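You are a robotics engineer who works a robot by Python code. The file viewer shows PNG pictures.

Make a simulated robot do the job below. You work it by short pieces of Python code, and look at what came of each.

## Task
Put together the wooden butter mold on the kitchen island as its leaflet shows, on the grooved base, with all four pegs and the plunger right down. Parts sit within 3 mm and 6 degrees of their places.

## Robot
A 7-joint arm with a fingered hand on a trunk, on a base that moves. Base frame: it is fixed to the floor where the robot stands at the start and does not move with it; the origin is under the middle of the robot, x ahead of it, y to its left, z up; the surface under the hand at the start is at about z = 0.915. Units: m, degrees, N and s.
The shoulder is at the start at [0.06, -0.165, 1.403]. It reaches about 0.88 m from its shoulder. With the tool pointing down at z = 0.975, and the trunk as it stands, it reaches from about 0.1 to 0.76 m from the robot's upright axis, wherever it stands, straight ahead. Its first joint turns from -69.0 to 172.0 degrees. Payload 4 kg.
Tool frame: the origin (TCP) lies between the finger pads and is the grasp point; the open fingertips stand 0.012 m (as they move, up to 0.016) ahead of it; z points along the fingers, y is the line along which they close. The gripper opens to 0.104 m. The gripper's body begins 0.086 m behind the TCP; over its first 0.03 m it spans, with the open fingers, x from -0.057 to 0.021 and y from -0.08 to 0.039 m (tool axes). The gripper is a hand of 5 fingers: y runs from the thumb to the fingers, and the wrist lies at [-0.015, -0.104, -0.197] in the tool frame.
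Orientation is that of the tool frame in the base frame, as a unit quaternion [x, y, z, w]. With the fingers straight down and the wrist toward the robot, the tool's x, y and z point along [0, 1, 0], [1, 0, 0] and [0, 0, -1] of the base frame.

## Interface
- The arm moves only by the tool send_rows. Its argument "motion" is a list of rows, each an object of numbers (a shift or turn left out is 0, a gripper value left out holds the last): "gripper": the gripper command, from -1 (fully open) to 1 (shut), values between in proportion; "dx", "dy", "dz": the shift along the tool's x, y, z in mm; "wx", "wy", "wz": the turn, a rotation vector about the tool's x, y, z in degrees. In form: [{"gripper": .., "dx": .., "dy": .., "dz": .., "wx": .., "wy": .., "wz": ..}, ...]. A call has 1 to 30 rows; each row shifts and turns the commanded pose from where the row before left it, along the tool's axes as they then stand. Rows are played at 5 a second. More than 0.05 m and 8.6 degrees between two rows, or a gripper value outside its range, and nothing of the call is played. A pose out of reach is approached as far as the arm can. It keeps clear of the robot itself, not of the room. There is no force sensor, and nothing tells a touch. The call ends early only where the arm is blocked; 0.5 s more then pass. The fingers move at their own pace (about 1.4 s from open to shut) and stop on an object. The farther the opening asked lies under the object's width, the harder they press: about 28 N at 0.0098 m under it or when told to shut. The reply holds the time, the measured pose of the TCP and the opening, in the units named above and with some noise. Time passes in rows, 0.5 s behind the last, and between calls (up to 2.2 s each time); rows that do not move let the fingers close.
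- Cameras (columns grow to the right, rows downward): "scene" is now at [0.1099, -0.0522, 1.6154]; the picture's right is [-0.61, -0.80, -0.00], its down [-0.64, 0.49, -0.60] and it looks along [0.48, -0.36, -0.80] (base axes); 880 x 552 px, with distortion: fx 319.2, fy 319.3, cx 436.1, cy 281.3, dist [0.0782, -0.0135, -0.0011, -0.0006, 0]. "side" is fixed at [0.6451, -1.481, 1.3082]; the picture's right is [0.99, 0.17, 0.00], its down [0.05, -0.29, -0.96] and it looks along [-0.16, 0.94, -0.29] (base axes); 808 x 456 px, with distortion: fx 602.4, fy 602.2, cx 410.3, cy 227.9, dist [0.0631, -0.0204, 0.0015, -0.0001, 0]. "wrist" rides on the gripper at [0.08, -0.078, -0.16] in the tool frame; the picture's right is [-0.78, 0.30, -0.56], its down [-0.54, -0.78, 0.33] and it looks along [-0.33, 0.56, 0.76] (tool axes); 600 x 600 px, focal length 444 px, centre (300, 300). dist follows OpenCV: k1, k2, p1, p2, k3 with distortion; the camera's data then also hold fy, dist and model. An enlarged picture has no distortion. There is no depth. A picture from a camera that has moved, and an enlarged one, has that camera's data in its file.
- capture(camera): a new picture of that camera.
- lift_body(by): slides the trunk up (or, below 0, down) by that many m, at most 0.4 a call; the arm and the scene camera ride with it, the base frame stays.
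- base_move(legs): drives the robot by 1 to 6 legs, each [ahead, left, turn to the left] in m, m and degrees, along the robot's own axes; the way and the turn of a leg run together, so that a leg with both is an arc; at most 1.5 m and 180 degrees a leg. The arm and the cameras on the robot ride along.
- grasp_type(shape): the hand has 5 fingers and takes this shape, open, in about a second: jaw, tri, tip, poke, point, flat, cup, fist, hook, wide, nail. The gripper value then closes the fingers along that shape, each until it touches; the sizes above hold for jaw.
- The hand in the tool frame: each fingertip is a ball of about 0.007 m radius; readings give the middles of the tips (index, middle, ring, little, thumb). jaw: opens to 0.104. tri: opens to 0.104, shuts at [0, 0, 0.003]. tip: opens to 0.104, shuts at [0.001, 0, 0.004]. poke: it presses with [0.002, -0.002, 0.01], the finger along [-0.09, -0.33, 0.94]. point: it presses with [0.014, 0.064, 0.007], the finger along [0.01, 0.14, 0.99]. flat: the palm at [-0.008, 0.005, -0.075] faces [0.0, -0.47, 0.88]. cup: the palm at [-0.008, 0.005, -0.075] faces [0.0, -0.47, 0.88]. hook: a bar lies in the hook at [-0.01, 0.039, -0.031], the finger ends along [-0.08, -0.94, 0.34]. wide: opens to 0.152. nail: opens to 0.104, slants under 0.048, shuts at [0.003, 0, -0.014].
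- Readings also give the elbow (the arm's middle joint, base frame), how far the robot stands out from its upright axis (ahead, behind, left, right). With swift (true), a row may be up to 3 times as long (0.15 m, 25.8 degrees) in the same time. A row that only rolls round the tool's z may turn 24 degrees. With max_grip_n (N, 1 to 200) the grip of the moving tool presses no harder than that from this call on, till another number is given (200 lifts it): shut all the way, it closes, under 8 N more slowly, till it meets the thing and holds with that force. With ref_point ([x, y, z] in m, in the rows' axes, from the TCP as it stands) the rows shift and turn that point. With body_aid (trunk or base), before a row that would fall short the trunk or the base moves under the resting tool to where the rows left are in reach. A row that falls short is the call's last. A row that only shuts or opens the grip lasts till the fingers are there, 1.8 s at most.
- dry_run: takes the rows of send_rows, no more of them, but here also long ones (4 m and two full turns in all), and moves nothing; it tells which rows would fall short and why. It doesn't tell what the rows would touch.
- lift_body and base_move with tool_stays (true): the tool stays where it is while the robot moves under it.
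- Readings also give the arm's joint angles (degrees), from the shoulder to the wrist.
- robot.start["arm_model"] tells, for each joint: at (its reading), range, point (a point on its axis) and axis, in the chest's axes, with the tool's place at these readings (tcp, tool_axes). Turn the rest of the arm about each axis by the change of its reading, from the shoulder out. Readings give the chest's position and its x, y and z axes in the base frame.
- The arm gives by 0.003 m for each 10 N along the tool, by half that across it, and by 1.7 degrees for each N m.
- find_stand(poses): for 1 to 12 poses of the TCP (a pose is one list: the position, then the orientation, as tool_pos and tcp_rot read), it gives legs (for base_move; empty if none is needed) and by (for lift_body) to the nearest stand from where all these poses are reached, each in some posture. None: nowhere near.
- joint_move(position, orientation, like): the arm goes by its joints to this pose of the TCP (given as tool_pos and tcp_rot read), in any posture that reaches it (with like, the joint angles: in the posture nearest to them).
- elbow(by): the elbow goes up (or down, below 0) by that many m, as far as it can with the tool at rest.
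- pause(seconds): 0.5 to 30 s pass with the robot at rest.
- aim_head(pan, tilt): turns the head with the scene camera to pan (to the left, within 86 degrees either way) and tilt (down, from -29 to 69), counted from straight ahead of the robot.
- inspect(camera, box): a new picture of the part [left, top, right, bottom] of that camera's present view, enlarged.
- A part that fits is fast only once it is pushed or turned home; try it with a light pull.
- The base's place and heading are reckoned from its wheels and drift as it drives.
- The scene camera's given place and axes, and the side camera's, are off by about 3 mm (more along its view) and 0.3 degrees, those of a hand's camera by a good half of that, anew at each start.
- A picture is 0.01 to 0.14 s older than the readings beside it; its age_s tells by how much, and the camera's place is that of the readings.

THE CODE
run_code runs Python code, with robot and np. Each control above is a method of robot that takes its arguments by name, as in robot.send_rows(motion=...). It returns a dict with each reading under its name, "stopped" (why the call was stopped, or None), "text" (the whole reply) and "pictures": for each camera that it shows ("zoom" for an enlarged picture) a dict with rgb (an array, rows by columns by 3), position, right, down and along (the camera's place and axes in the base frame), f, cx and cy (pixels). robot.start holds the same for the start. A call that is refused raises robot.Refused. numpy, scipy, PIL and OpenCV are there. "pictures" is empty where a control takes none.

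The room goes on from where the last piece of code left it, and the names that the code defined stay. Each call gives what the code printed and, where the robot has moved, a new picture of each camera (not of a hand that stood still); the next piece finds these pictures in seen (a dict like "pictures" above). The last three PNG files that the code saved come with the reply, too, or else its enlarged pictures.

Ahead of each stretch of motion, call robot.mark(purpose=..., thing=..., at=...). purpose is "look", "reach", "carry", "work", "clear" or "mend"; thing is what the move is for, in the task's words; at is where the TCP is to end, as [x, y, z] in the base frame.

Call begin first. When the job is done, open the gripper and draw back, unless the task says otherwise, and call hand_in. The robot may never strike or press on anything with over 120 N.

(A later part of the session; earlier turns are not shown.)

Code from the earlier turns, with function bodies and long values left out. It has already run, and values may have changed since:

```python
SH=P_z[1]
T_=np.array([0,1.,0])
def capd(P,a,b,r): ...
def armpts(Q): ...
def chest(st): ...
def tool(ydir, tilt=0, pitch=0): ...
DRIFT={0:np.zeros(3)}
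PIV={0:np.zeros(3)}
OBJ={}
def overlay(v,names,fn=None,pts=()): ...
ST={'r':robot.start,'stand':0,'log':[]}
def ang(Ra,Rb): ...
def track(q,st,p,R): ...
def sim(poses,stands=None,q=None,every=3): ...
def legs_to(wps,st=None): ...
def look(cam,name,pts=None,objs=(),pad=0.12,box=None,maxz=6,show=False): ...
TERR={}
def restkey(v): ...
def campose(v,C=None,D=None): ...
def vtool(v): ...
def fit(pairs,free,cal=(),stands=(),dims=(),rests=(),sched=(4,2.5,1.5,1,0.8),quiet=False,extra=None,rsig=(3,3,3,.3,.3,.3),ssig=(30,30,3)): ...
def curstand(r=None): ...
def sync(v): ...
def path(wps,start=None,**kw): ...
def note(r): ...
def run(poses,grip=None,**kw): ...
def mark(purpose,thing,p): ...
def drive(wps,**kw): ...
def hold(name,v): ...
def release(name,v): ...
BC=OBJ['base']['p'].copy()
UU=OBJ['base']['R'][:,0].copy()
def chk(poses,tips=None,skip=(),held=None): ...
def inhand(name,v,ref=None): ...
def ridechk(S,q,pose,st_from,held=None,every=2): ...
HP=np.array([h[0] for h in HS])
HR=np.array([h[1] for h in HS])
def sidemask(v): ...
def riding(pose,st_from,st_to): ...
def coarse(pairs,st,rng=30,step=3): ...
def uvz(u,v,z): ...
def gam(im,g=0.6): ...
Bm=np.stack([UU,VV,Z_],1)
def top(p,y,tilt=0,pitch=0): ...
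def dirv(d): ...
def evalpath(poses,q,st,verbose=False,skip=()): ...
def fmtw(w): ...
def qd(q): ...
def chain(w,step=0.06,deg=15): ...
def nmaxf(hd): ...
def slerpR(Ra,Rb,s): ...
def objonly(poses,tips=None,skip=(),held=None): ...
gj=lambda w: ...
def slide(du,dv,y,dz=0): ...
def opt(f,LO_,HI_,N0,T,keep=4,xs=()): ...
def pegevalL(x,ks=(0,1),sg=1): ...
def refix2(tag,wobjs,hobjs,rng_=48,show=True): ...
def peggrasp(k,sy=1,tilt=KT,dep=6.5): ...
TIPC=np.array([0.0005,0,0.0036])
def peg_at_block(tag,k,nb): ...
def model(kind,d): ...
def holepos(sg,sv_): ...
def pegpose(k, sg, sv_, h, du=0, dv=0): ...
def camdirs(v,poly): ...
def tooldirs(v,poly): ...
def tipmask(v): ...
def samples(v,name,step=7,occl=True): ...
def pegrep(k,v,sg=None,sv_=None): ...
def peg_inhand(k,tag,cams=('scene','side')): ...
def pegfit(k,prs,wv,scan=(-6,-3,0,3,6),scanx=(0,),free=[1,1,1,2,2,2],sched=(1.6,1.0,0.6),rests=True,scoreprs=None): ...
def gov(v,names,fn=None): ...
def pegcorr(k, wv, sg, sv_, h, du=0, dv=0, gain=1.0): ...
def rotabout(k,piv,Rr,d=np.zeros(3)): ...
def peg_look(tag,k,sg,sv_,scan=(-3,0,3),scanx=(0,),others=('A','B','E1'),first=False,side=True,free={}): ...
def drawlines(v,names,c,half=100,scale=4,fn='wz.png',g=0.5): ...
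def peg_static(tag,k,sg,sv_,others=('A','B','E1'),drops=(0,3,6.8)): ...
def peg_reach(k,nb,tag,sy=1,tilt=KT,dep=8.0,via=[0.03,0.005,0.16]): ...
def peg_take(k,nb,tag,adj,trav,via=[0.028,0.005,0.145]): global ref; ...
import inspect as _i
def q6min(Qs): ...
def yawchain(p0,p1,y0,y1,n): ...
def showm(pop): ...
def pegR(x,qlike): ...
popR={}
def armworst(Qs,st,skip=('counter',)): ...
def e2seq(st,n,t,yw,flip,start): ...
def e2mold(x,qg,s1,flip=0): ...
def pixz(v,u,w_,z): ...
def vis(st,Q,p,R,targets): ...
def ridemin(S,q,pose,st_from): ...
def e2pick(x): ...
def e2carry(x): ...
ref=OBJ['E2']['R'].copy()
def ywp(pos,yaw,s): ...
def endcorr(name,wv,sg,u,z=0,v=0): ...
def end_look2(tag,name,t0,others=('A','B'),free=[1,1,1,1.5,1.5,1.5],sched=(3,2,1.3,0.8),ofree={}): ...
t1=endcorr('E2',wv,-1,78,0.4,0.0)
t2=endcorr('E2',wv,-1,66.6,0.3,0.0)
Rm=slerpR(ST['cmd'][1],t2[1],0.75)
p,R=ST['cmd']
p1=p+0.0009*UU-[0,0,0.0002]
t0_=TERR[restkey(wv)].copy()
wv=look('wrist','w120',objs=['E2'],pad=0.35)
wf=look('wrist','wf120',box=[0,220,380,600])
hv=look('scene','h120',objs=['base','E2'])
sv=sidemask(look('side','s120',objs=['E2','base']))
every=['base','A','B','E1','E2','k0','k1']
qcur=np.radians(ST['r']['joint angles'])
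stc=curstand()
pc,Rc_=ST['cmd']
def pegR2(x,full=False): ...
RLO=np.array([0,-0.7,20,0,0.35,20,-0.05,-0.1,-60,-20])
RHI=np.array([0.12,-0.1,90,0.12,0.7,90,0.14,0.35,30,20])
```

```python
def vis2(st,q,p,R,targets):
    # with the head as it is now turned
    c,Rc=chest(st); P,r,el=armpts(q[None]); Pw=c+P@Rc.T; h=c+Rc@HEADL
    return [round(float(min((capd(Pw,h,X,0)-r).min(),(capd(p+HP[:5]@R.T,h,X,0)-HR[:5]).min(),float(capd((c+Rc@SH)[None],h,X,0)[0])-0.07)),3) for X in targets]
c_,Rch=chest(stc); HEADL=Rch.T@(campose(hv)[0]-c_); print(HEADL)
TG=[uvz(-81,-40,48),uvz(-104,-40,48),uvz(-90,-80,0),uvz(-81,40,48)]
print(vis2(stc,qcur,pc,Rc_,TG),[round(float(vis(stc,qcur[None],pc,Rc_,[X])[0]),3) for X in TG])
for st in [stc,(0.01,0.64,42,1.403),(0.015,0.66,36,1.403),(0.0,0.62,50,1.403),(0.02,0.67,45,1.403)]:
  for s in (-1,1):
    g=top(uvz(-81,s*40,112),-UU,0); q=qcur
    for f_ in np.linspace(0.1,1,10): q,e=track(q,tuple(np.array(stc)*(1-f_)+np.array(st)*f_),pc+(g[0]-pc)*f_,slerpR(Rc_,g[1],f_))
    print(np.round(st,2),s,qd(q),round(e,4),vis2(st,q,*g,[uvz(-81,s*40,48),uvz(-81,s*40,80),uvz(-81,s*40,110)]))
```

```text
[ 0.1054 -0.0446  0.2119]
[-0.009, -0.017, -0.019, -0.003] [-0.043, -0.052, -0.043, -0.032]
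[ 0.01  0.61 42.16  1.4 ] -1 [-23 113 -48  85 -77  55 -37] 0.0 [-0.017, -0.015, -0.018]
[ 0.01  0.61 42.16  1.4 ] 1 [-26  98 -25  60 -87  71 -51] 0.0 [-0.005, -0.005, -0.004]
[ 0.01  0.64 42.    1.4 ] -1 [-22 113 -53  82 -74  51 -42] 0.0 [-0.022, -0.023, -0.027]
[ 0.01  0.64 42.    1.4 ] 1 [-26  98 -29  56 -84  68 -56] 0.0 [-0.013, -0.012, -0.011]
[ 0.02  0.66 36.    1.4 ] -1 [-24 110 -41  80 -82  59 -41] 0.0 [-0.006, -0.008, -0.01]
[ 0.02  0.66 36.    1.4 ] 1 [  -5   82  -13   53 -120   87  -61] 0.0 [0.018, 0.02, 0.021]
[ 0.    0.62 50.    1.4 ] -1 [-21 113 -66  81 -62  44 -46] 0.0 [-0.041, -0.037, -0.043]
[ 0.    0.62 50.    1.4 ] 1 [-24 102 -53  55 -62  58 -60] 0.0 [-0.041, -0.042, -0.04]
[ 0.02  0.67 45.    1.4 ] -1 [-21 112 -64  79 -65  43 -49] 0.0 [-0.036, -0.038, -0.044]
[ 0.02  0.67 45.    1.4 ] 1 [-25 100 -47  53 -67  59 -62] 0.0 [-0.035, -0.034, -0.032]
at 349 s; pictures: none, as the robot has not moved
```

```python
def pegR3(x,full=False):
    dn1,t1,h1,dn2,t2,h2,an,at_,ay,tilt=x
    s1=(nmaxf(h1)-dn1,t1,h1,1.403); s2=(nmaxf(h2)-dn2,t2,h2,1.403)
    trav=(np.array([0.612+an,-0.638+at_,1.295]),tool(dirv(-90+ay),tilt)); W=[];tr=0;Qk=[];Qs=[]
    e=riding(trav,s1,stc)
    qt,w,a,_=evalpath(chain([(pc,Rc_),(pc+[0,0.01,0.07],Rc_),((pc+e[0])/2+[0,0.04,0.03],slerpR(Rc_,e[1],0.5)),e],step=0.09,deg=20),qcur,stc); W.append(w); Qk.append(qd(qt)); tr+=a/4
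    if w['e']>0.002: return (-1-w['e'],)
    for k in ('k2','k3'):
        g=top(OBJ[k]['p']+[0,0,0.026],-T_,tilt); q,w,a,Qn=evalpath(chain([trav,(g[0]+[0.025,0.01,0.15],g[1]),g],step=0.09,deg=20),qt,s1); W.append(w); tr+=a; Qs+=Qn
        if w['e']>0.002: return (-1-w['e'],)
    Qk.append(qd(q)); vv_=[]
    for s in (-1,1):
        g=top(uvz(-81,s*40,100),-UU,tilt); q,w,a,Qn=evalpath(chain([riding(trav,s1,s2),(g[0]+[0,0.03,0.10],g[1]),g],step=0.09,deg=20),qt,s2); W.append(w); tr+=a; Qs+=Qn
        if w['e']>0.002: return (-1-w['e'],)
        vv_.append(vis2(s2,q,*g,[uvz(-81,s*40,50)])[0]+0.015); Qk.append(qd(q))
    L,S=legs_to([(-0.37,t1+0.2,(2*h1+h2)/3),(-0.37,t2-0.14,(h1+2*h2)/3),s2[:3]],s1); rm=ridemin(S[::2],qt,trav,s1)
    m=dict((k,min(w[k] for w in W)) for k in W[0]); m['ride']=rm; m['q6']=q6min(Qs); q4=min(a[3] for a in Qs)*57.3
    sc=min(m['jm']/250,m['arm']+0.025,m['selfc'],m['hand']+0.035,(q4-12)/400,rm,m['q6']/250)
    return (sc-tr/12000+0.8*np.clip(vv_[0],-0.02,0.015)+0.3*np.clip(vv_[1],-0.02,0.015),sc,tr,np.round(s1,3),np.round(s2,3),np.round([an,at_,ay,tilt],2),m,vv_[0],vv_[1],Qk,np.array(x))
RLO=np.array([0,-0.7,25,0,0.5,25,-0.08,-0.1,-50,-15]);RHI=np.array([0.10,-0.1,90,0.08,0.68,48,0.14,0.35,40,15])
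popR['H']=opt(pegR3,RLO,RHI,150,130,keep=4,xs=[np.array([0.02,-0.56,70,0.0,0.64,38,0.08,0.12,10,5]),np.array([0.03,-0.4,55,0.0,0.64,38,0.05,0.05,0,5])]); showm(popR['H'])
```

```text
0.049 0.058 tr 196 [-0.013 -0.274 47.634  1.403] [ 0.011  0.534 41.822  1.403] [  0.08   0.13 -13.59   2.56] e 0.000 arm 0.033 jm 14.496 selfc 0.211 hand 0.037 ride 0.059 q6 50.272 vis 0.007 oc 0.005 [-24 132 -28  66 -59  87 -61] [-20 101 -49  75 -92  50 -49] [-33 115 -33  90 -76  60 -30] [-52 111 -15  68 -70  65 -45]
0.048 0.060 tr 223 [-0.019 -0.478 68.751  1.403] [ 0.012  0.561 40.6    1.403] [0.12 0.21 8.25 1.13] e 0.000 arm 0.035 jm 14.908 selfc 0.211 hand 0.032 ride 0.063 q6 48.094 vis 0.007 oc 0.005 [-26 132 -26  65 -60  86 -61] [ -9 107 -68  89 -85  48 -29] [-31 113 -35  89 -79  59 -30] [-51 110 -15  66 -72  64 -46]
0.047 0.057 tr 193 [-0.039 -0.517 69.973  1.403] [ 0.011  0.52  41.878  1.403] [0.1  0.12 3.82 0.53] e 0.000 arm 0.032 jm 14.569 selfc 0.212 hand 0.030 ride 0.062 q6 50.881 vis 0.005 oc 0.005 [-19 131 -37  68 -58  83 -60] [-18 106 -57  86 -82  51 -30] [-38 118 -31  93 -75  56 -26] [-51 114 -18  71 -68  62 -41]
0.044 0.069 tr 235 [-0.002 -0.168 50.734  1.403] [ 0.009  0.648 43.851  1.403] [  0.07   0.2  -21.     6.63] e 0.000 arm 0.045 jm 17.490 selfc 0.220 hand 0.045 ride 0.069 q6 42.092 vis -0.008 oc 0.003 [-18 130 -41  64 -54  89 -64] [  1  96 -84  56 -70  42 -76] [-16 106 -56  72 -71  59 -53] [ -16   83  -13   41 -106   84  -69]
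at 349 s; pictures: none, as the robot has not moved
```

```python
src=_i.getsource(pegR3).replace("m['arm']+0.025","m['arm']+0.015").replace("def pegR3","def pegR4").replace("m['jm']/250","m['jm']/230"); exec(src)
RLO=np.array([0,-0.7,25,0,0.5,25,-0.08,-0.1,-50,-5]);RHI=np.array([0.10,-0.1,90,0.08,0.68,48,0.14,0.35,40,6])
popR['I']=opt(pegR4,RLO,RHI,20,140,keep=4,xs=[np.clip(a[-1],RLO,RHI) for a in popR['H']]); showm(popR['I'])
```

```text
0.053 0.060 tr 239 [-0.032 -0.602 72.442  1.403] [ 0.011  0.507 42.821  1.403] [0.07 0.2  3.01 4.63] e 0.000 arm 0.045 jm 13.881 selfc 0.208 hand 0.044 ride 0.060 q6 65.254 vis 0.013 oc 0.010 [-37 133 -13  57 -54  98 -54] [-16 102 -46  84 -82  65 -30] [-30 112 -30  90 -79  66 -29] [-52 110 -11  68 -71  69 -44]
0.052 0.059 tr 246 [-0.008 -0.678 77.394  1.403] [ 0.011  0.53  41.647  1.403] [ 0.1   0.19 16.33  3.68] e 0.000 arm 0.044 jm 14.123 selfc 0.210 hand 0.041 ride 0.062 q6 65.672 vis 0.013 oc 0.009 [-39 133 -12  54 -58  94 -61] [-19 102 -41  88 -82  67 -21] [-28 111 -32  89 -81  66 -30] [-52 109 -11  67 -73  68 -45]
0.049 0.057 tr 201 [-0.009 -0.337 51.66   1.403] [ 0.011  0.5   43.148  1.403] [  0.08   0.15 -14.78   4.77] e 0.000 arm 0.042 jm 13.102 selfc 0.206 hand 0.045 ride 0.057 q6 53.823 vis 0.009 oc 0.007 [-26 133 -25  68 -56  92 -55] [-19 103 -49  81 -91  54 -45] [-35 115 -29  91 -74  62 -30] [-53 113 -13  69 -67  67 -45]
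0.040 0.064 tr 233 [ 0.015 -0.306 56.91   1.403] [ 0.007  0.623 44.63   1.403] [  0.1    0.18 -14.63   6.  ] e 0.000 arm 0.049 jm 14.808 selfc 0.211 hand 0.045 ride 0.071 q6 43.006 vis -0.008 oc 0.005 [-19 132 -36  69 -54  90 -58] [ -4 105 -76  82 -84  43 -48] [-16 107 -55  76 -72  59 -49] [-37  88  -2  48 -96  81 -63]
at 349 s; pictures: none, as the robot has not moved
```

```python
RST=(-0.012,-0.337,52,1.403); RMS=(0.011,0.515,43,1.403); RT_=4.0
rtrav=(np.array([0.69,-0.49,1.29]),tool(dirv(-104),RT_)); e=riding(rtrav,RST,stc); print(e[0],riding(rtrav,RST,RMS)[0])
Pl=path([(pc+[0,0,0.045],Rc_),(pc+[0.008,0.03,0.13],Rc_),e],v=0.04,w=7)
q1,w_,a_,_=evalpath(Pl,qcur,stc); print(len(Pl),fmtw(w_),qd(q1)); m_=objonly(Pl)
BKR=[(-0.37,0.40,45),(-0.37,-0.15,49),RST[:3]]; FWR=[(-0.37,-0.15,49),(-0.37,0.38,45),RMS[:3]]
L,S=legs_to(BKR); print(L); rm=ridemin(S,q1,e,stc); print(rm); print(ridemin(legs_to(FWR,RST)[1],q1,rtrav,RST))
assert w_['hand']>0.03 and w_['arm']>0.04 and m_>0.002 and rm>0.055
mark('clear','second end board',e[0]); run(Pl)
L,S=legs_to(BKR); ridechk(S,np.radians(ST['r']['joint angles']),ST['cmd'],curstand())
wv=look('wrist','w121'); overlay(wv,every,'o1.png')
```

```text
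[0.6708 0.3374 1.2905] [0.6804 0.2541 1.29  ]
11 e 0.000 arm 0.157 jm 14.678 selfc 0.209 hand 0.072 [-24 132 -25  69 -58  91 -55]
E26 E217 E249 B81 B114 B147 B179 B210 k1240 k1260 k0269
[[-0.4154, 0.1079, 2.84], [-0.4023, -0.3752, 4.0], [0.0834, -0.3952, 3.0]]
0.059759021864529666
0.05932802114625228
t 351.7 stop None tcp [0.6709 0.3376 1.2911] err mm [0.1 0.2 0.6] deg [ 0.14 -0.02  0.3 ] w 0.0279
   q [-23.1, 132.1, -23.2, 69.8, -59.1, 92.4, -53.2] arm 0.400 jar elbow [0.41  0.404 1.597] stand [ 0.005  0.608 42.161  1.4  ]
arm jar381 jar348 jar327 frame307 frame290 frame246 frame172 frame123 frame117 frame156 frame182 frame187 frame213 jar226 jar254
0:shelfU230 1:shelfU214 2:shelfU199 3:shelfU184 4:shelfU170 5:shelfU159 6:shelfU157 7:shelfU164 8:shelfU180 9:shelfU203 10:frame187 11:frame142 12:frame102 13:frame70 14:frame60 15:frame67 16:frame97 17:frame127 18:frame154 19:frame188 20:leaflet164 21:leaflet137 22:leaflet115 23:leaflet100 24:leaflet95 25:leaflet99 26:leaflet113 27:leaflet135 28:leaflet162 29:leaflet192
foot 0.325
at 352 s; pictures: scene, wrist, side, o1.png
```

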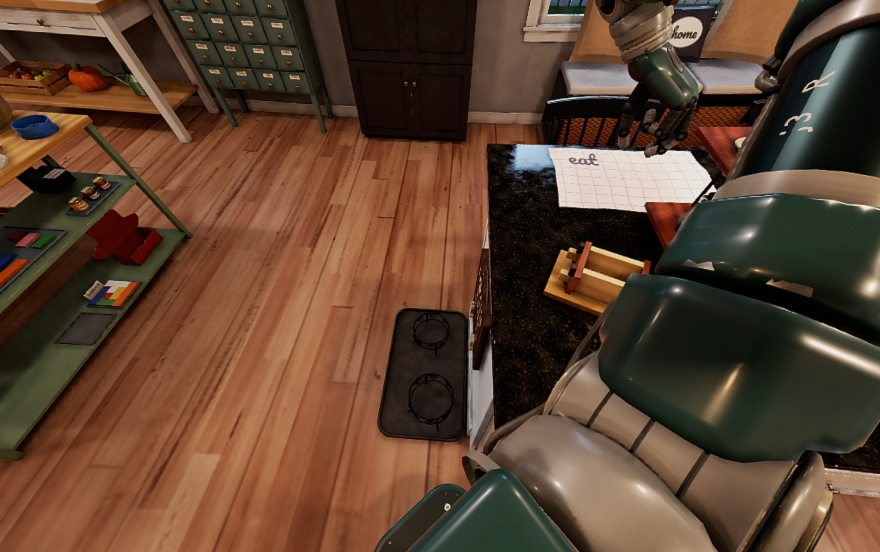

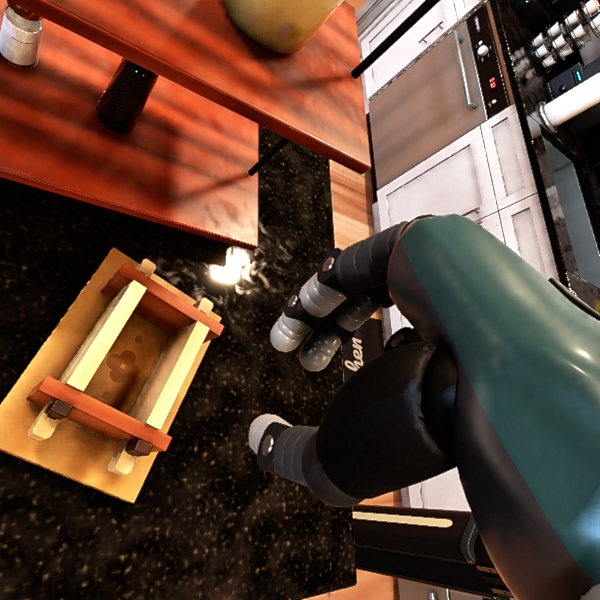

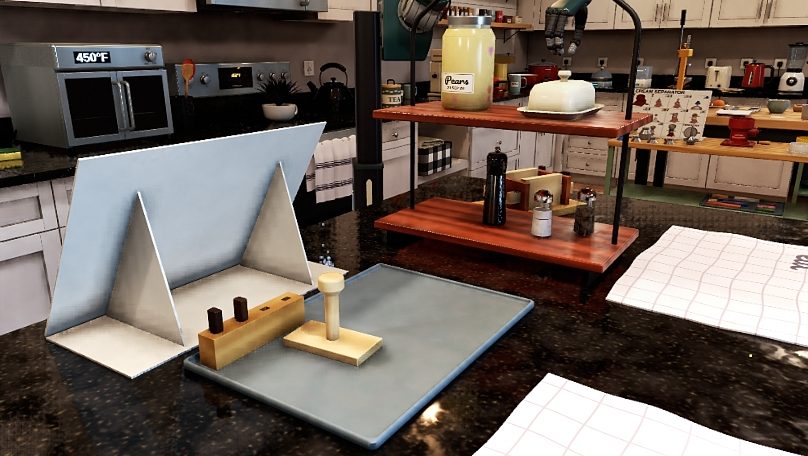

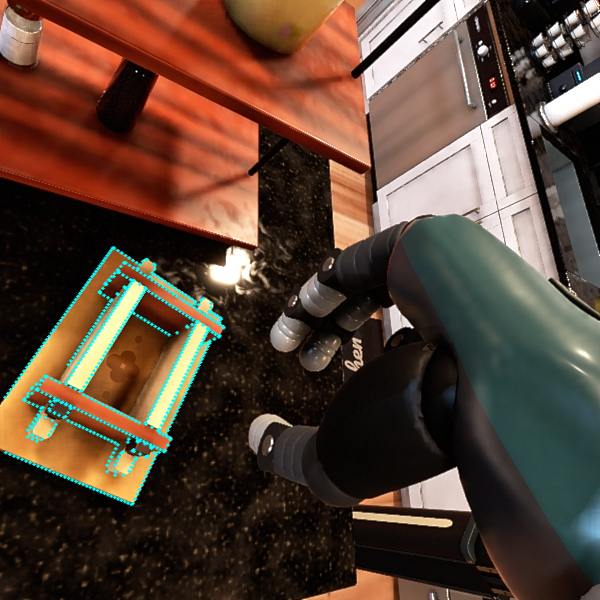

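```python
print(HP.round(3),HR)
vs=[look('wrist','wr122',objs=['base'],pad=0.05),look('scene','sc122',objs=['base'],pad=0.05),sidemask(look('side','si122',objs=['base'],pad=0.05))]
fit([(vs[0],o) for o in every],{},rests=[vs[0]],sched=(8,5,3,2),rsig=(6,6,6,.5,.5,.5),quiet=True)
fit([(v,o) for v in vs for o in every],{k:[.7,.7,.3,.5,.5,.5] for k in ('A','B','E1','E2','k0','k1')},rests=[vs[0]],stands=[ST['stand']],sched=(2.5,1.5,0.9),ssig=(1,1,0.1),rsig=(6,6,6,.5,.5,.5),quiet=True)
for k in every[1:]: o=OBJ[k]; print(k,'uvz',((o['p']-BC)@Bm*1e3).round(1),'X',(o['R'][:,0]@Bm).round(3),'Z',(o['R'][:,2]@Bm).round(3))
print([((holepos(-1,s)[0]-BC)@Bm*1e3).round(1) for s in (-1,1)])
overlay(vs[0],every,'o3.png')
BKR=[(-0.385,0.38,45),(-0.385,-0.15,49),RST[:3]]; FWR=[(-0.385,-0.15,49),(-0.385,0.36,45),RMS[:3]]
print(ridemin(legs_to(BKR)[1],np.radians(ST['r']['joint angles']),ST['cmd'],curstand()))
mark('reach','peg',OBJ['k2']['p']+[0,0,0.025])
drive(BKR)
r=robot.grasp_type(shape='tip'); note(r)
wv=refix2('122',['P','k2'],['base','B'])
```

```text
[[-0.015 -0.104 -0.197]
 [-0.015 -0.074 -0.157]
 [-0.015 -0.053 -0.129]
 [ 0.085 -0.086 -0.171]
 [ 0.036 -0.079 -0.162]
 [-0.04  -0.02  -0.105]
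 [-0.04   0.005 -0.09 ]
 [-0.04   0.03  -0.08 ]
 [-0.017 -0.02  -0.105]
 [-0.017  0.005 -0.09 ]
 [-0.017  0.03  -0.08 ]
 [ 0.006 -0.02  -0.105]
 [ 0.006  0.005 -0.09 ]
 [ 0.006  0.03  -0.08 ]
 [ 0.003 -0.04  -0.08 ]
 [ 0.    -0.052 -0.05 ]
 [-0.048  0.062 -0.045]
 [-0.03   0.062 -0.045]
 [-0.011  0.062 -0.045]
 [ 0.008  0.062 -0.045]] [0.062 0.046 0.04  0.019 0.012 0.02  0.02  0.02  0.02  0.02  0.02  0.02  0.02  0.02  0.02  0.013 0.011 0.011 0.011 0.011]
A uvz [-0.5 40.6 35.1] X [ 1.     0.006 -0.001] Z [0.001 0.004 1.   ]
B uvz [ -0.3 -39.5  34.7] X [1.    0.004 0.001] Z [-0.001  0.     1.   ]
E1 uvz [66.8  0.9 35.3] X [-0.002  1.    -0.001] Z [-0.003  0.001  1.   ]
E2 uvz [-67.9   0.1  35.3] X [ 0.003 -1.     0.003] Z [-0.003 -0.003 -1.   ]
k0 uvz [80.1 41.2 48. ] X [1.    0.    0.005] Z [-0.005 -0.004  1.   ]
k1 uvz [ 80.9 -39.3  47.8] X [ 1.    -0.01  -0.003] Z [ 0.003 -0.006  1.   ]
[array([-81.2, -39.7,  47.6]), array([-81.4,  40.2,  48.2])]
0.0722636951866617
legs [[-0.4401, 0.1037, 2.82], [-0.3877, -0.3615, 4.0], [0.093, -0.4068, 3.0]]
t 361.0 stop None tcp [ 0.6959 -0.4802  1.2919] err mm [0. 0. 0.] deg [0. 0. 0.] w 0.0279
   q [-23.3, 132.7, -23.8, 70.1, -58.3, 91.8, -53.2] arm 0.263 frame elbow [ 0.42  -0.461  1.601] stand [-0.014 -0.337 52.581  1.402]
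t 361.9 stop None tcp [ 0.6937 -0.4816  1.2917] err mm [-2.3 -1.3 -0.2] deg [-0.14 -0.01  0.  ] w 0.0907
   q [-23.5, 132.5, -23.7, 69.9, -58.3, 91.8, -53.4] arm 0.264 frame elbow [ 0.42  -0.461  1.601] stand [-0.015 -0.336 52.581  1.403]
w122/P:116,0.46 w122/k2:19,0.89 h122/base:68,0.22 h122/B:26,0.83
sync [ 0.6838 -0.4976  1.2909] terr [ 1.5  -3.9  -0.85 -0.21 -0.12 -0.13]
drift change [-10.12  -6.2   -0.48] [-0.025 -0.343 52.099  1.403]
at 362 s; pictures: scene, wrist, side, o3.png, o1.png, o2.png
```

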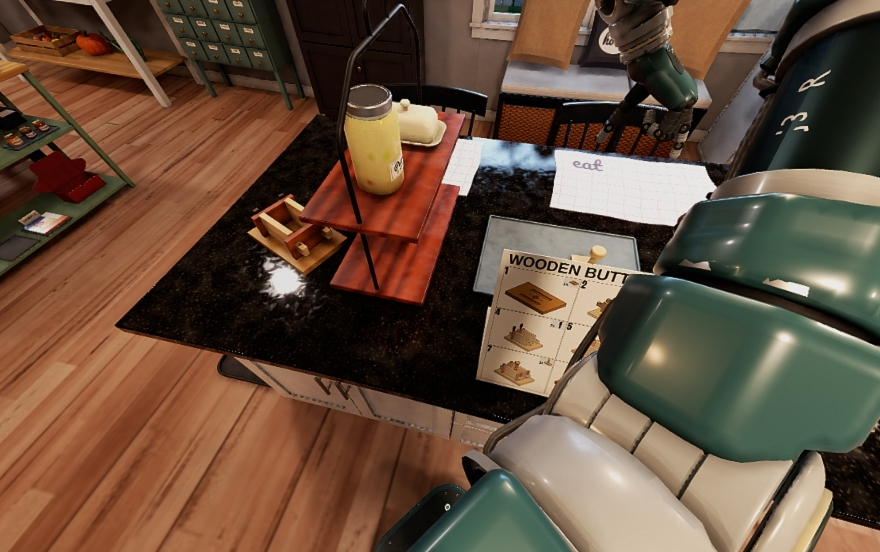

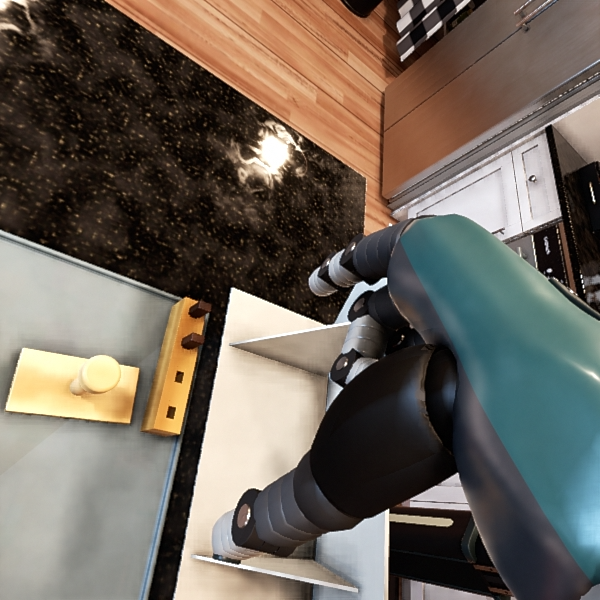

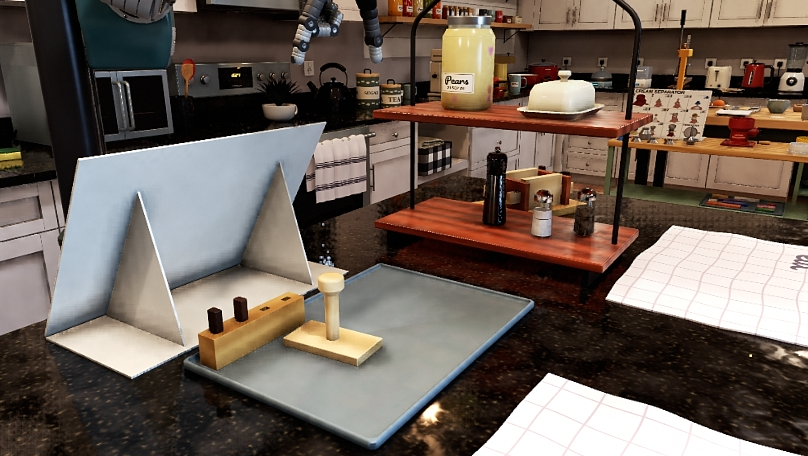

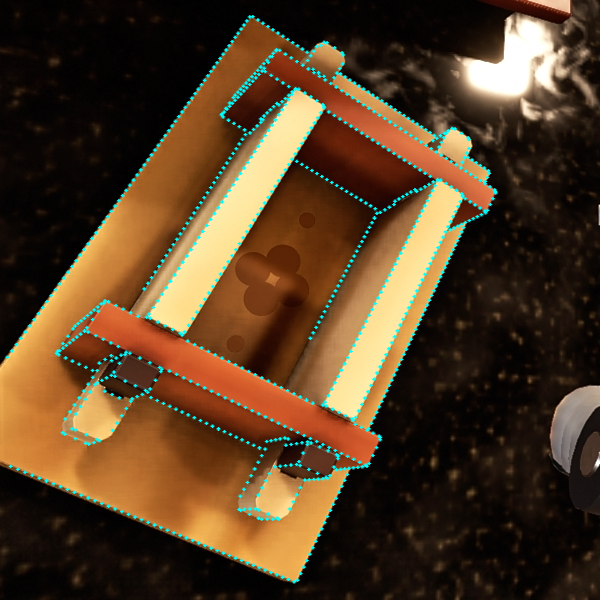

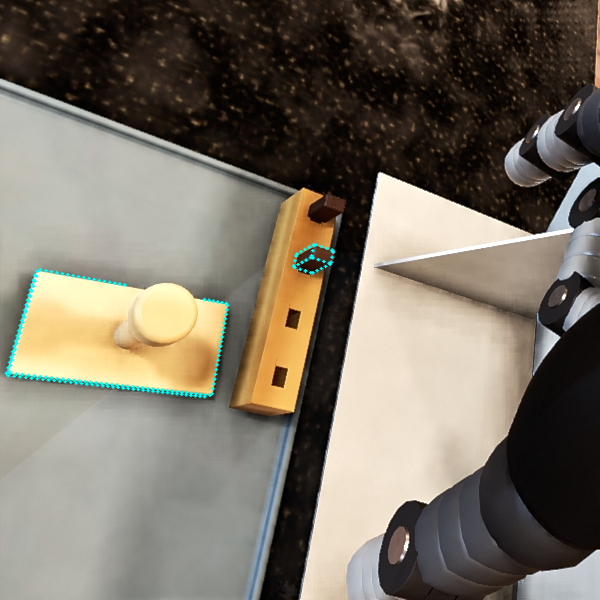

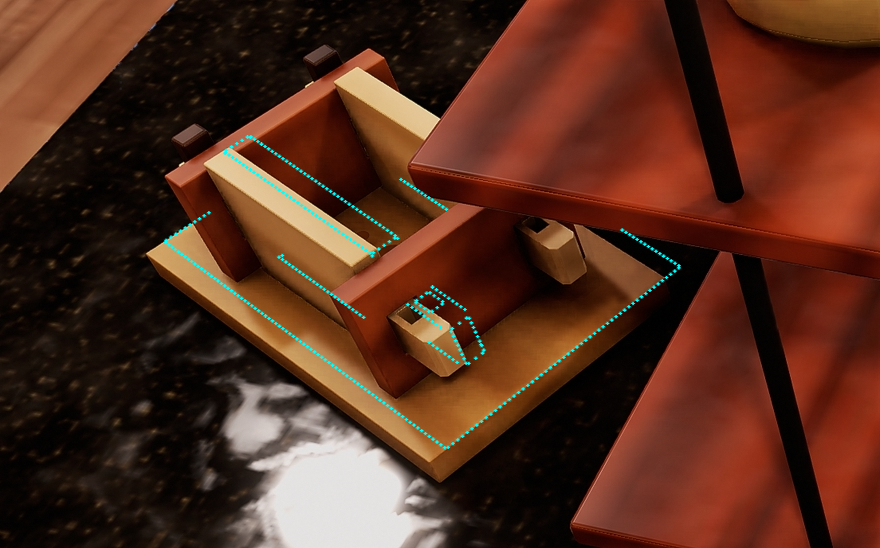

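```python
def refix3(tag,wobjs,hobjs,rng_=45,wmask=None):
    st=ST['stand']; wv=look('wrist','w'+tag,objs=wobjs,pad=0.9); hv=look('scene','h'+tag,objs=hobjs,pad=0.7); TERR[restkey(wv)]=np.zeros(6)
    if wmask: wmask(wv)
    pw=[(wv,o) for o in wobjs]; ph=[(hv,o) for o in hobjs]; D0=DRIFT[st].copy(); cs=[]
    for prs,nm in ((pw,wobjs[0]),(ph,hobjs[0])):
        DRIFT[st]=D0.copy(); coarse(prs,st,rng=rng_); fit(prs,{},stands=[st],sched=(5,3,2),ssig=(5,5,0.02),quiet=True); cs.append((OBJ[nm]['p'],DRIFT[st]-D0))
    A_=[];b_=[]
    for X,dd in cs:
        r_=(X-PIV[st])*1e3*np.pi/180; A_+=[[1,0,-r_[1]],[0,1,r_[0]]]; b_+=list(dd[:2])
    A_.append([0,0,1.0]); b_.append(0); DRIFT[st]=D0+np.linalg.lstsq(np.array(A_),np.array(b_),rcond=None)[0]
    fit(pw+ph,{},stands=[st],rests=[wv],sched=(6,4,3,2,1),ssig=(5,5,0.7),rsig=(3,3,3,.2,.2,.2)); sync(wv); print('drift change',(DRIFT[st]-D0).round(2),np.round(curstand(),3))
    overlay(wv,wobjs,'o1.png'); overlay(hv,hobjs,'o2.png'); return wv
wv=refix3('122b',['P','k2','k3'],['base','B','E1','E2'])
```

```text
w122b/P:108,0.51 w122b/k2:19,0.63 w122b/k3:19,0.58 h122b/base:100,0.13 h122b/B:82,0.33 h122b/E1:92,0.28 h122b/E2:84,0.23
sync [ 0.6856 -0.4994  1.2906] terr [-3.77 -0.67 -1.17  0.04  0.16  0.11]
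drift change [ 7.72 -1.98 -0.25] [-0.017 -0.345 51.853  1.403]
at 364 s; pictures: o1.png, o2.png
```

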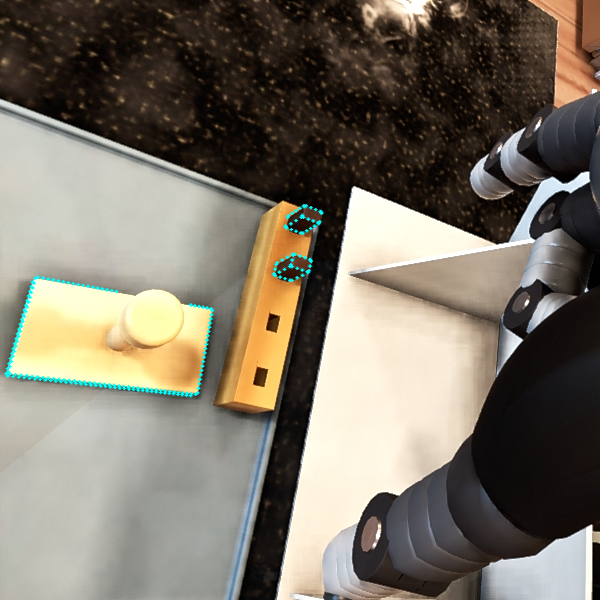

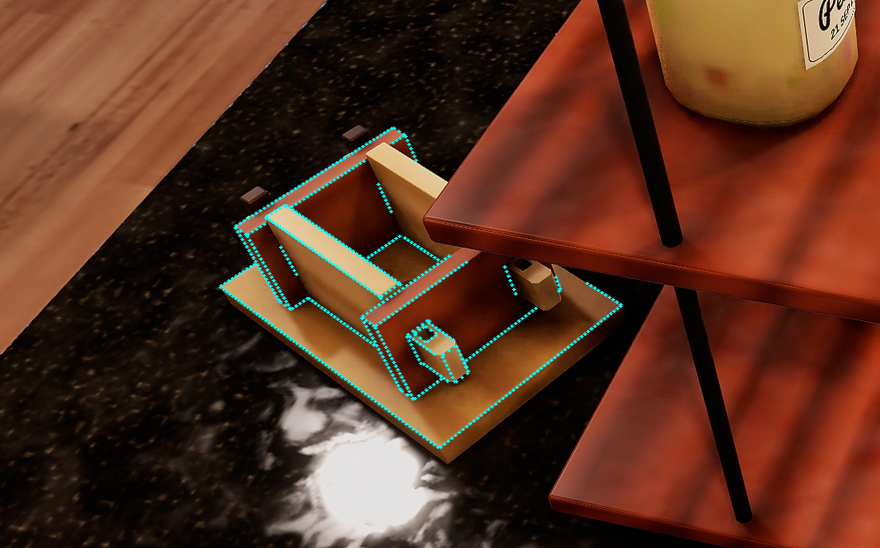

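```python
g=peggrasp('k2',-1,RT_,8.0); pre=(g[0]+[0,0,0.024],g[1])
Pk=path([(g[0]+[0.03,0.015,0.16],g[1]),pre],v=0.045,w=7); sim(Pk+[g],every=2); chk(Pk+[g]); print(fmtw(evalpath(Pk+[g],np.radians(ST['r']['joint angles']),curstand())[1]))
tp23=[[0.0,0.0195,0.0042],[-0.0081,-0.005,-0.0522],[-0.0256,-0.0055,-0.0578],[-0.0361,-0.0076,-0.0621],[-0.0002,-0.0195,0.0034]]
objonly(Pk+[g],tips=tp23,skip=('k2',))
```

```text
0 [ 0.681 -0.514  1.278] [-21 130 -27  72 -61  88 -55] e0.000 arm 0.292 jar hand 0.176 leaflet [ 0.41 -0.49  1.6 ]
2 [ 0.662 -0.569  1.222] [-12 127 -39  83 -70  76 -57] e0.000 arm 0.229 leaflet hand 0.127 leaflet [ 0.4  -0.53  1.59]
4 [ 0.64  -0.604  1.146] [-11 122 -47  88 -77  64 -53] e0.000 arm 0.151 leaflet hand 0.079 leaflet [ 0.41 -0.55  1.56]
6 [ 0.621 -0.616  1.061] [-18 113 -46  88 -85  58 -45] e0.000 arm 0.079 leaflet hand 0.062 leaflet [ 0.43 -0.56  1.51]
8 [ 0.612 -0.618  1.014] [-22 107 -41  86 -90  58 -40] e0.000 arm 0.049 leaflet hand 0.045 leaflet [ 0.44 -0.57  1.48]
9 [ 0.612 -0.618  0.99 ] [-24 102 -37  83 -94  60 -40] e0.000 arm 0.038 leaflet hand 0.041 leaflet [ 0.44 -0.58  1.45]
0:leaflet181 1:leaflet165 2:leaflet149 3:leaflet123 4:leaflet90 5:leaflet66 6:k358 7:k328 8:k315 9:k35
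e 0.000 arm 0.038 jm 16.503 selfc 0.215 hand 0.041
P244 P220 P189 P156 P122 P92 k357 k327 k314 k34
at 364 s; pictures: none, as the robot has not moved
```

```python
def peg_reach2(k,nb,tag,t0,sy=-1,tilt=RT_,dep=8.0,via=[0.03,0.015,0.16],op=0.021):
    g=peggrasp(k,sy,tilt,dep); pre=(g[0]+[0,0,0.024],g[1])
    Pk=path([(g[0]+via,g[1]),pre],v=0.045,w=7); w_=evalpath(Pk+[g],np.radians(ST['r']['joint angles']),curstand())[1]; print(fmtw(w_)); m=objonly(Pk+[g],tips=tp23,skip=(k,))
    assert w_['hand']>0.02 and w_['arm']>0.025 and w_['e']<0.001 and m>0.003
    mark('reach','peg',g[0]); run(Pk,gj(op))
    wv=look('wrist','w'+tag,objs=[k]+nb[:1],pad=0.5); wp=look('wrist','wp'+tag,objs=['P']); prs=[(wv,a) for a in [k]+nb]+[(wp,'P')]; TERR[restkey(wv)]=np.array(t0,float)
    fit(prs[-1:],{},rests=[wv],sched=(6,4,2.5),rsig=(5,5,5,.4,.4,.4),quiet=True)
    fit(prs,{},rests=[wv],sched=(3,2,1.5,1),rsig=(5,5,5,.4,.4,.4)); sync(wv); gov(wv,[k]+nb,'o0.png'); overlay(wp,['P'],'o1.png')
    g=peggrasp(k,sy,tilt,dep); print('to go',((g[0]-ST['cmd'][0])*1e3).round(1),ang(g[1],ST['cmd'][1])); return wv,g
wv,g=peg_reach2('k2',['k3'],'123',TERR[restkey(wv)])
```

```text
e 0.000 arm 0.038 jm 16.503 selfc 0.215 hand 0.041
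P244 P220 P189 P156 P122 P92 k357 k327 k314 k34
t 367.2 stop None tcp [ 0.6135 -0.6145  1.0139] err mm [ 2.   3.7 -0.5] deg [ 0.33  0.12 -0.14] w 0.0214
   q [-24.2, 108.0, -39.2, 86.7, -89.7, 58.4, -39.4] arm 0.050 leaflet elbow [ 0.439 -0.561  1.48 ] stand [-0.017 -0.345 51.853  1.401]
w123/k2:37,0.22 w123/k3:34,0.18 wp123/P:38,0.24
sync [ 0.6141 -0.617   1.0154] terr [-3.74 -3.06  0.47  0.13  0.16  0.2 ]
to go [ -2.6  -1.2 -25. ] 0.43837512612305035
at 367 s; pictures: scene, wrist, side, o0.png, o1.png
```

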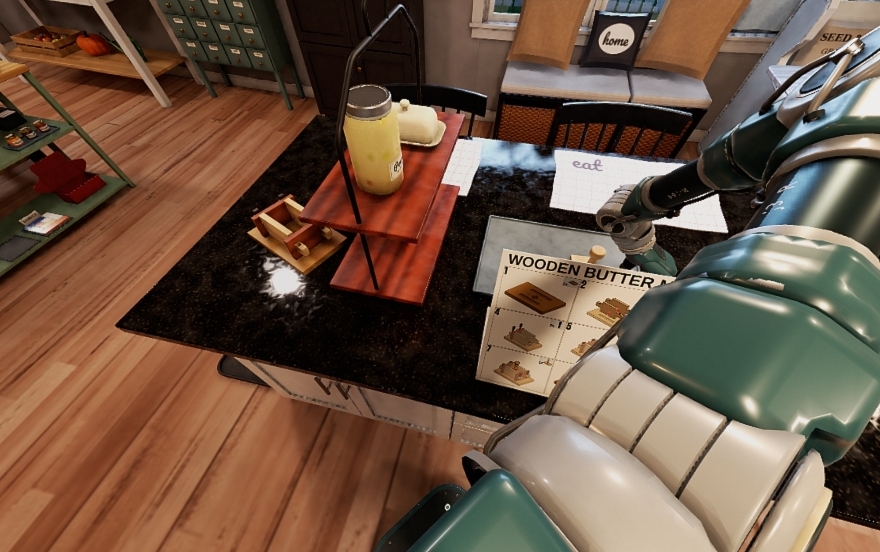

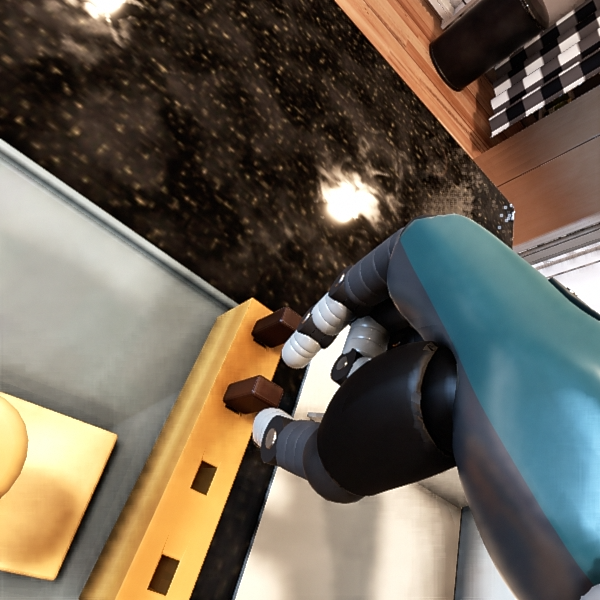

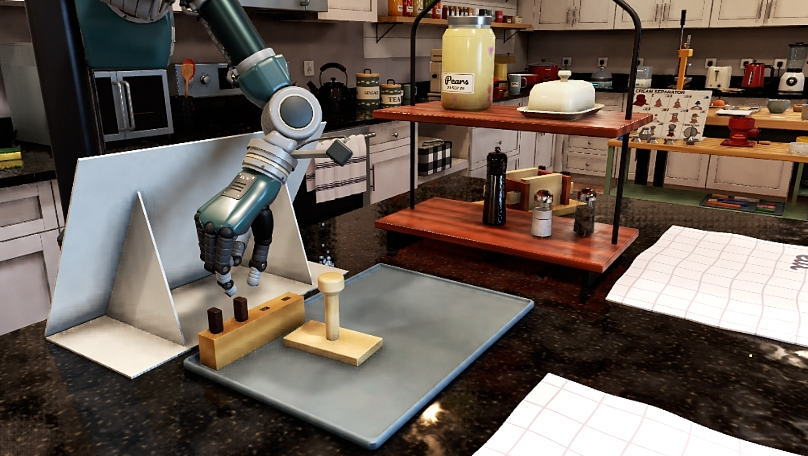

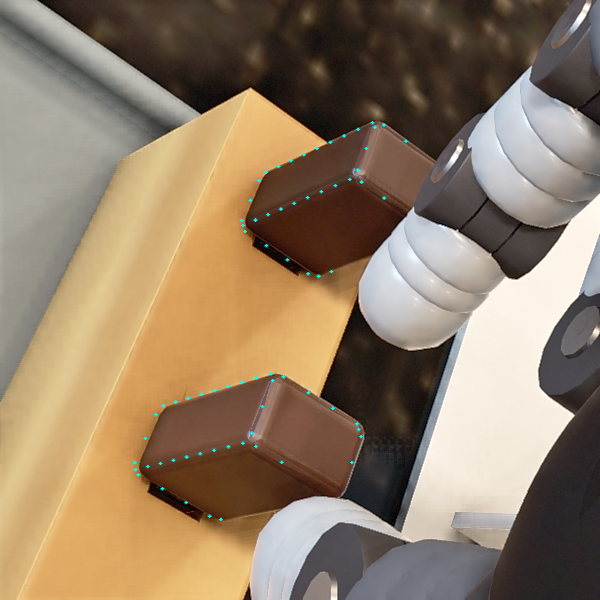

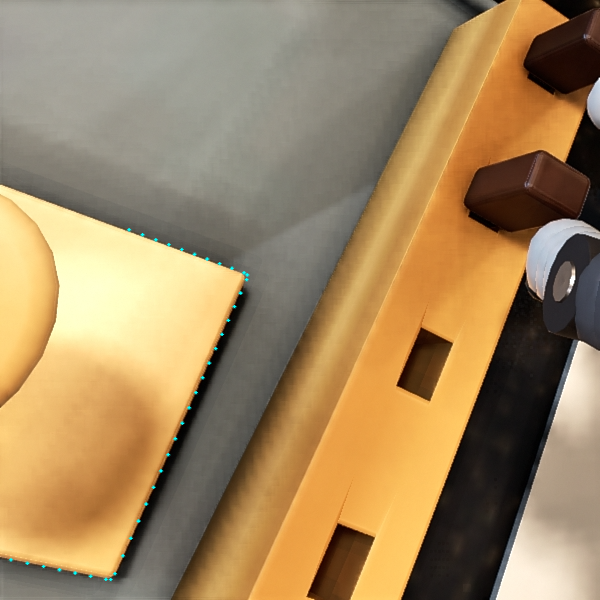

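```python
def peg_at_block2(tag,k,nb,t0):
    wv=look('wrist','w'+tag,objs=[k]+nb[:1],pad=0.5); wp=look('wrist','wp'+tag,objs=['P']); TERR[restkey(wv)]=np.array(t0,float)
    fit([(wv,k),(wp,'P')]+[(wv,a) for a in nb],{},rests=[wv],sched=(3,2,1.5,1),rsig=(5,5,5,.4,.4,.4))
    tp,tR=vtool(wv); o=OBJ[k]; print('true-cmd',((tp-ST['cmd'][0])*1e3).round(1),'tips in peg',((tp+np.array(ST['r']['fingertips'])[[0,4]]@tR.T-o['p'])@o['R']*1e3).round(1).tolist(),'TIPC',((tp+tR@TIPC-o['p'])*1e3).round(1))
    sv=look('side','s'+tag,objs=[k],pad=2); sv.rgb=gam(sv.rgb); overlay(sv,[k]+nb,'o1.png',pts=[tp+tR@np.array(ST['r']['fingertips'][i]) for i in (0,4)]); gov(wv,[k]+nb,'o2.png'); return wv
run(path([(g[0]+[0,0,0.012],g[1]),g],v=0.012,w=3))
wv=peg_at_block2('124','k2',['k3'],TERR[restkey(wv)])
```

```text
t 368.4 stop None tcp [ 0.6094 -0.6182  0.9901] err mm [-2.2 -0.  -0.3] deg [-0.09  0.16 -0.12] w 0.0214
   q [-26.7, 103.3, -35.0, 84.6, -94.2, 60.3, -37.7] arm 0.037 leaflet elbow [ 0.439 -0.571  1.454] stand [-0.017 -0.345 51.853  1.401]
w124/k2:32,0.23 wp124/P:36,0.11 w124/k3:27,0.21
true-cmd [-0.6 -0.8  0.5] tips in peg [[-17.6, 1.2, 22.3], [18.9, 1.1, 22.5]] TIPC [-0.6 -0.8 22.2]
at 368 s; pictures: scene, wrist, side, o1.png, o2.png
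```

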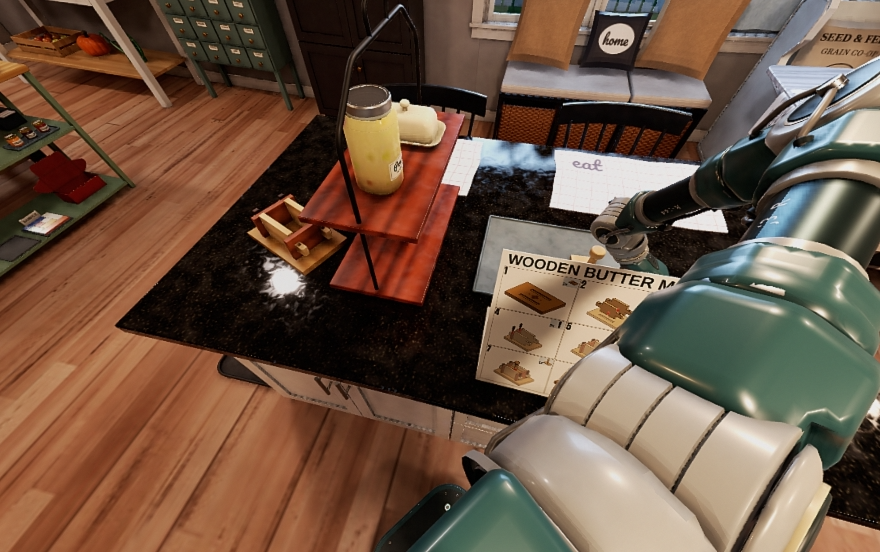

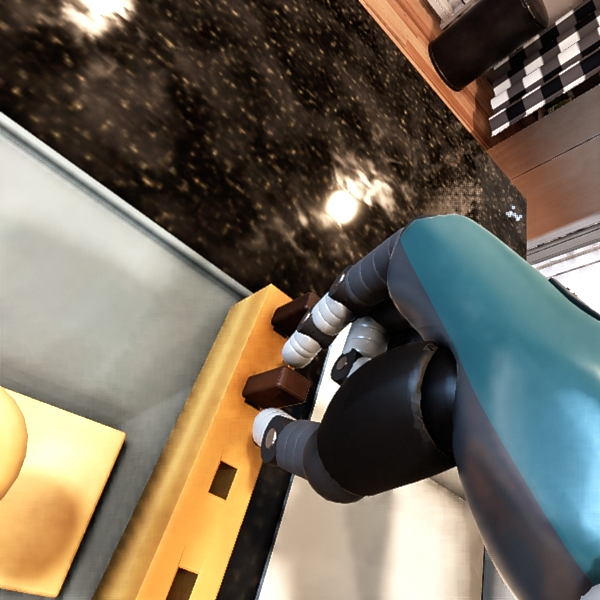

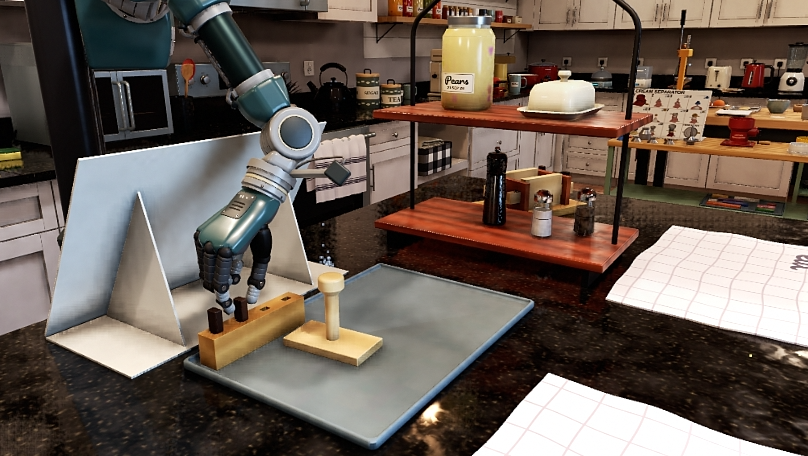

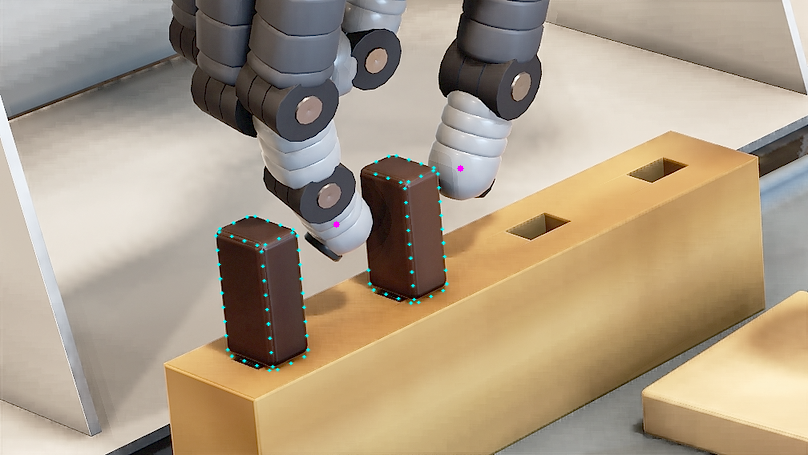

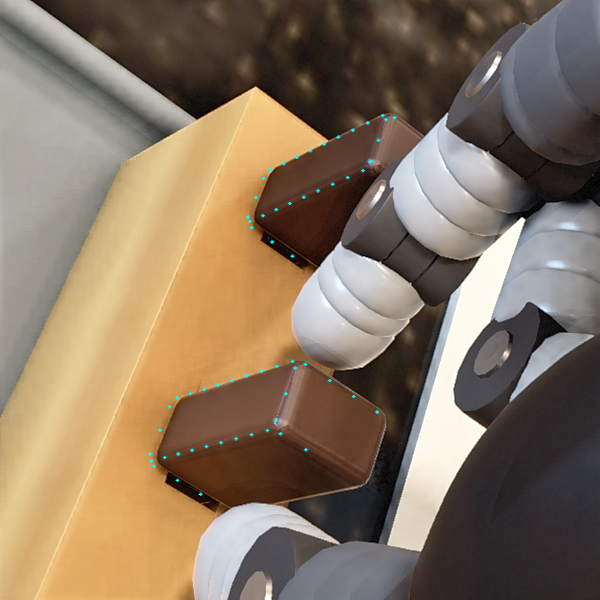

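```python
def peg_pinch(k,nb,tag,adj,t0):
    global ref
    p,R=ST['cmd']; p1=p+np.array(adj)/1e3
    run([(p1,R),(p1,R)],[gj(0.014),1.0],max_grip_n=12)
    wv=look('wrist','w'+tag,objs=[k]+nb[:1],pad=0.5); wp=look('wrist','wp'+tag,objs=['P']); sv=look('side','s'+tag,objs=[k],pad=2); TERR[restkey(wv)]=np.array(t0,float)
    fit([(wp,'P')]+[(wv,a) for a in nb],{},rests=[wv],sched=(3,2,1.3),rsig=(5,5,5,.4,.4,.4),quiet=True)
    fit([(wv,k),(sv,k),(wp,'P')]+[(wv,a) for a in nb],{k:[1,1,0.3,2,2,2]},rests=[wv],sched=(2,1.3,0.9),rsig=(5,5,5,.4,.4,.4))
    gov(wv,[k]+nb,'o2.png'); gov(sv,[k]+nb,'o1.png'); print(OBJ[k]['p'],OBJ[k]['R'][:,2].round(3))
    hold(k,wv); ref=OBJ[k]['R'].copy(); inhand(k,wv,ref); OBJ[k]['kind']='pegfull'; return wv
wv=peg_pinch('k2',['k3'],'125',(0.3,0.2,0.0),TERR[restkey(wv)])
```

```text
t 369.9 stop None tcp [ 0.6113 -0.6199  0.9898] err mm [-0.6 -1.9 -0.6] deg [-0.11  0.21 -0.09] w 0.0141
   q [-26.8, 103.2, -35.0, 84.5, -94.2, 60.3, -37.9] arm 0.037 leaflet elbow [ 0.439 -0.571  1.453] stand [-0.017 -0.345 51.853  1.401]
w125/k2:15,0.35 s125/k2:21,0.36 wp125/P:36,0.09 w125/k3:26,0.16
[ 0.6117 -0.6186  0.9651] [-0.004 -0.004  1.   ]
k2 p [ 1.9 -0.4 26.7] rel rot [0. 0. 0.] tips in part [[-12.0, -2.3, 24.3], [3.3, 4.3, 79.4], [9.1, -0.2, 24.7]]
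at 370 s; pictures: scene, wrist, side, o2.png, o1.png
```

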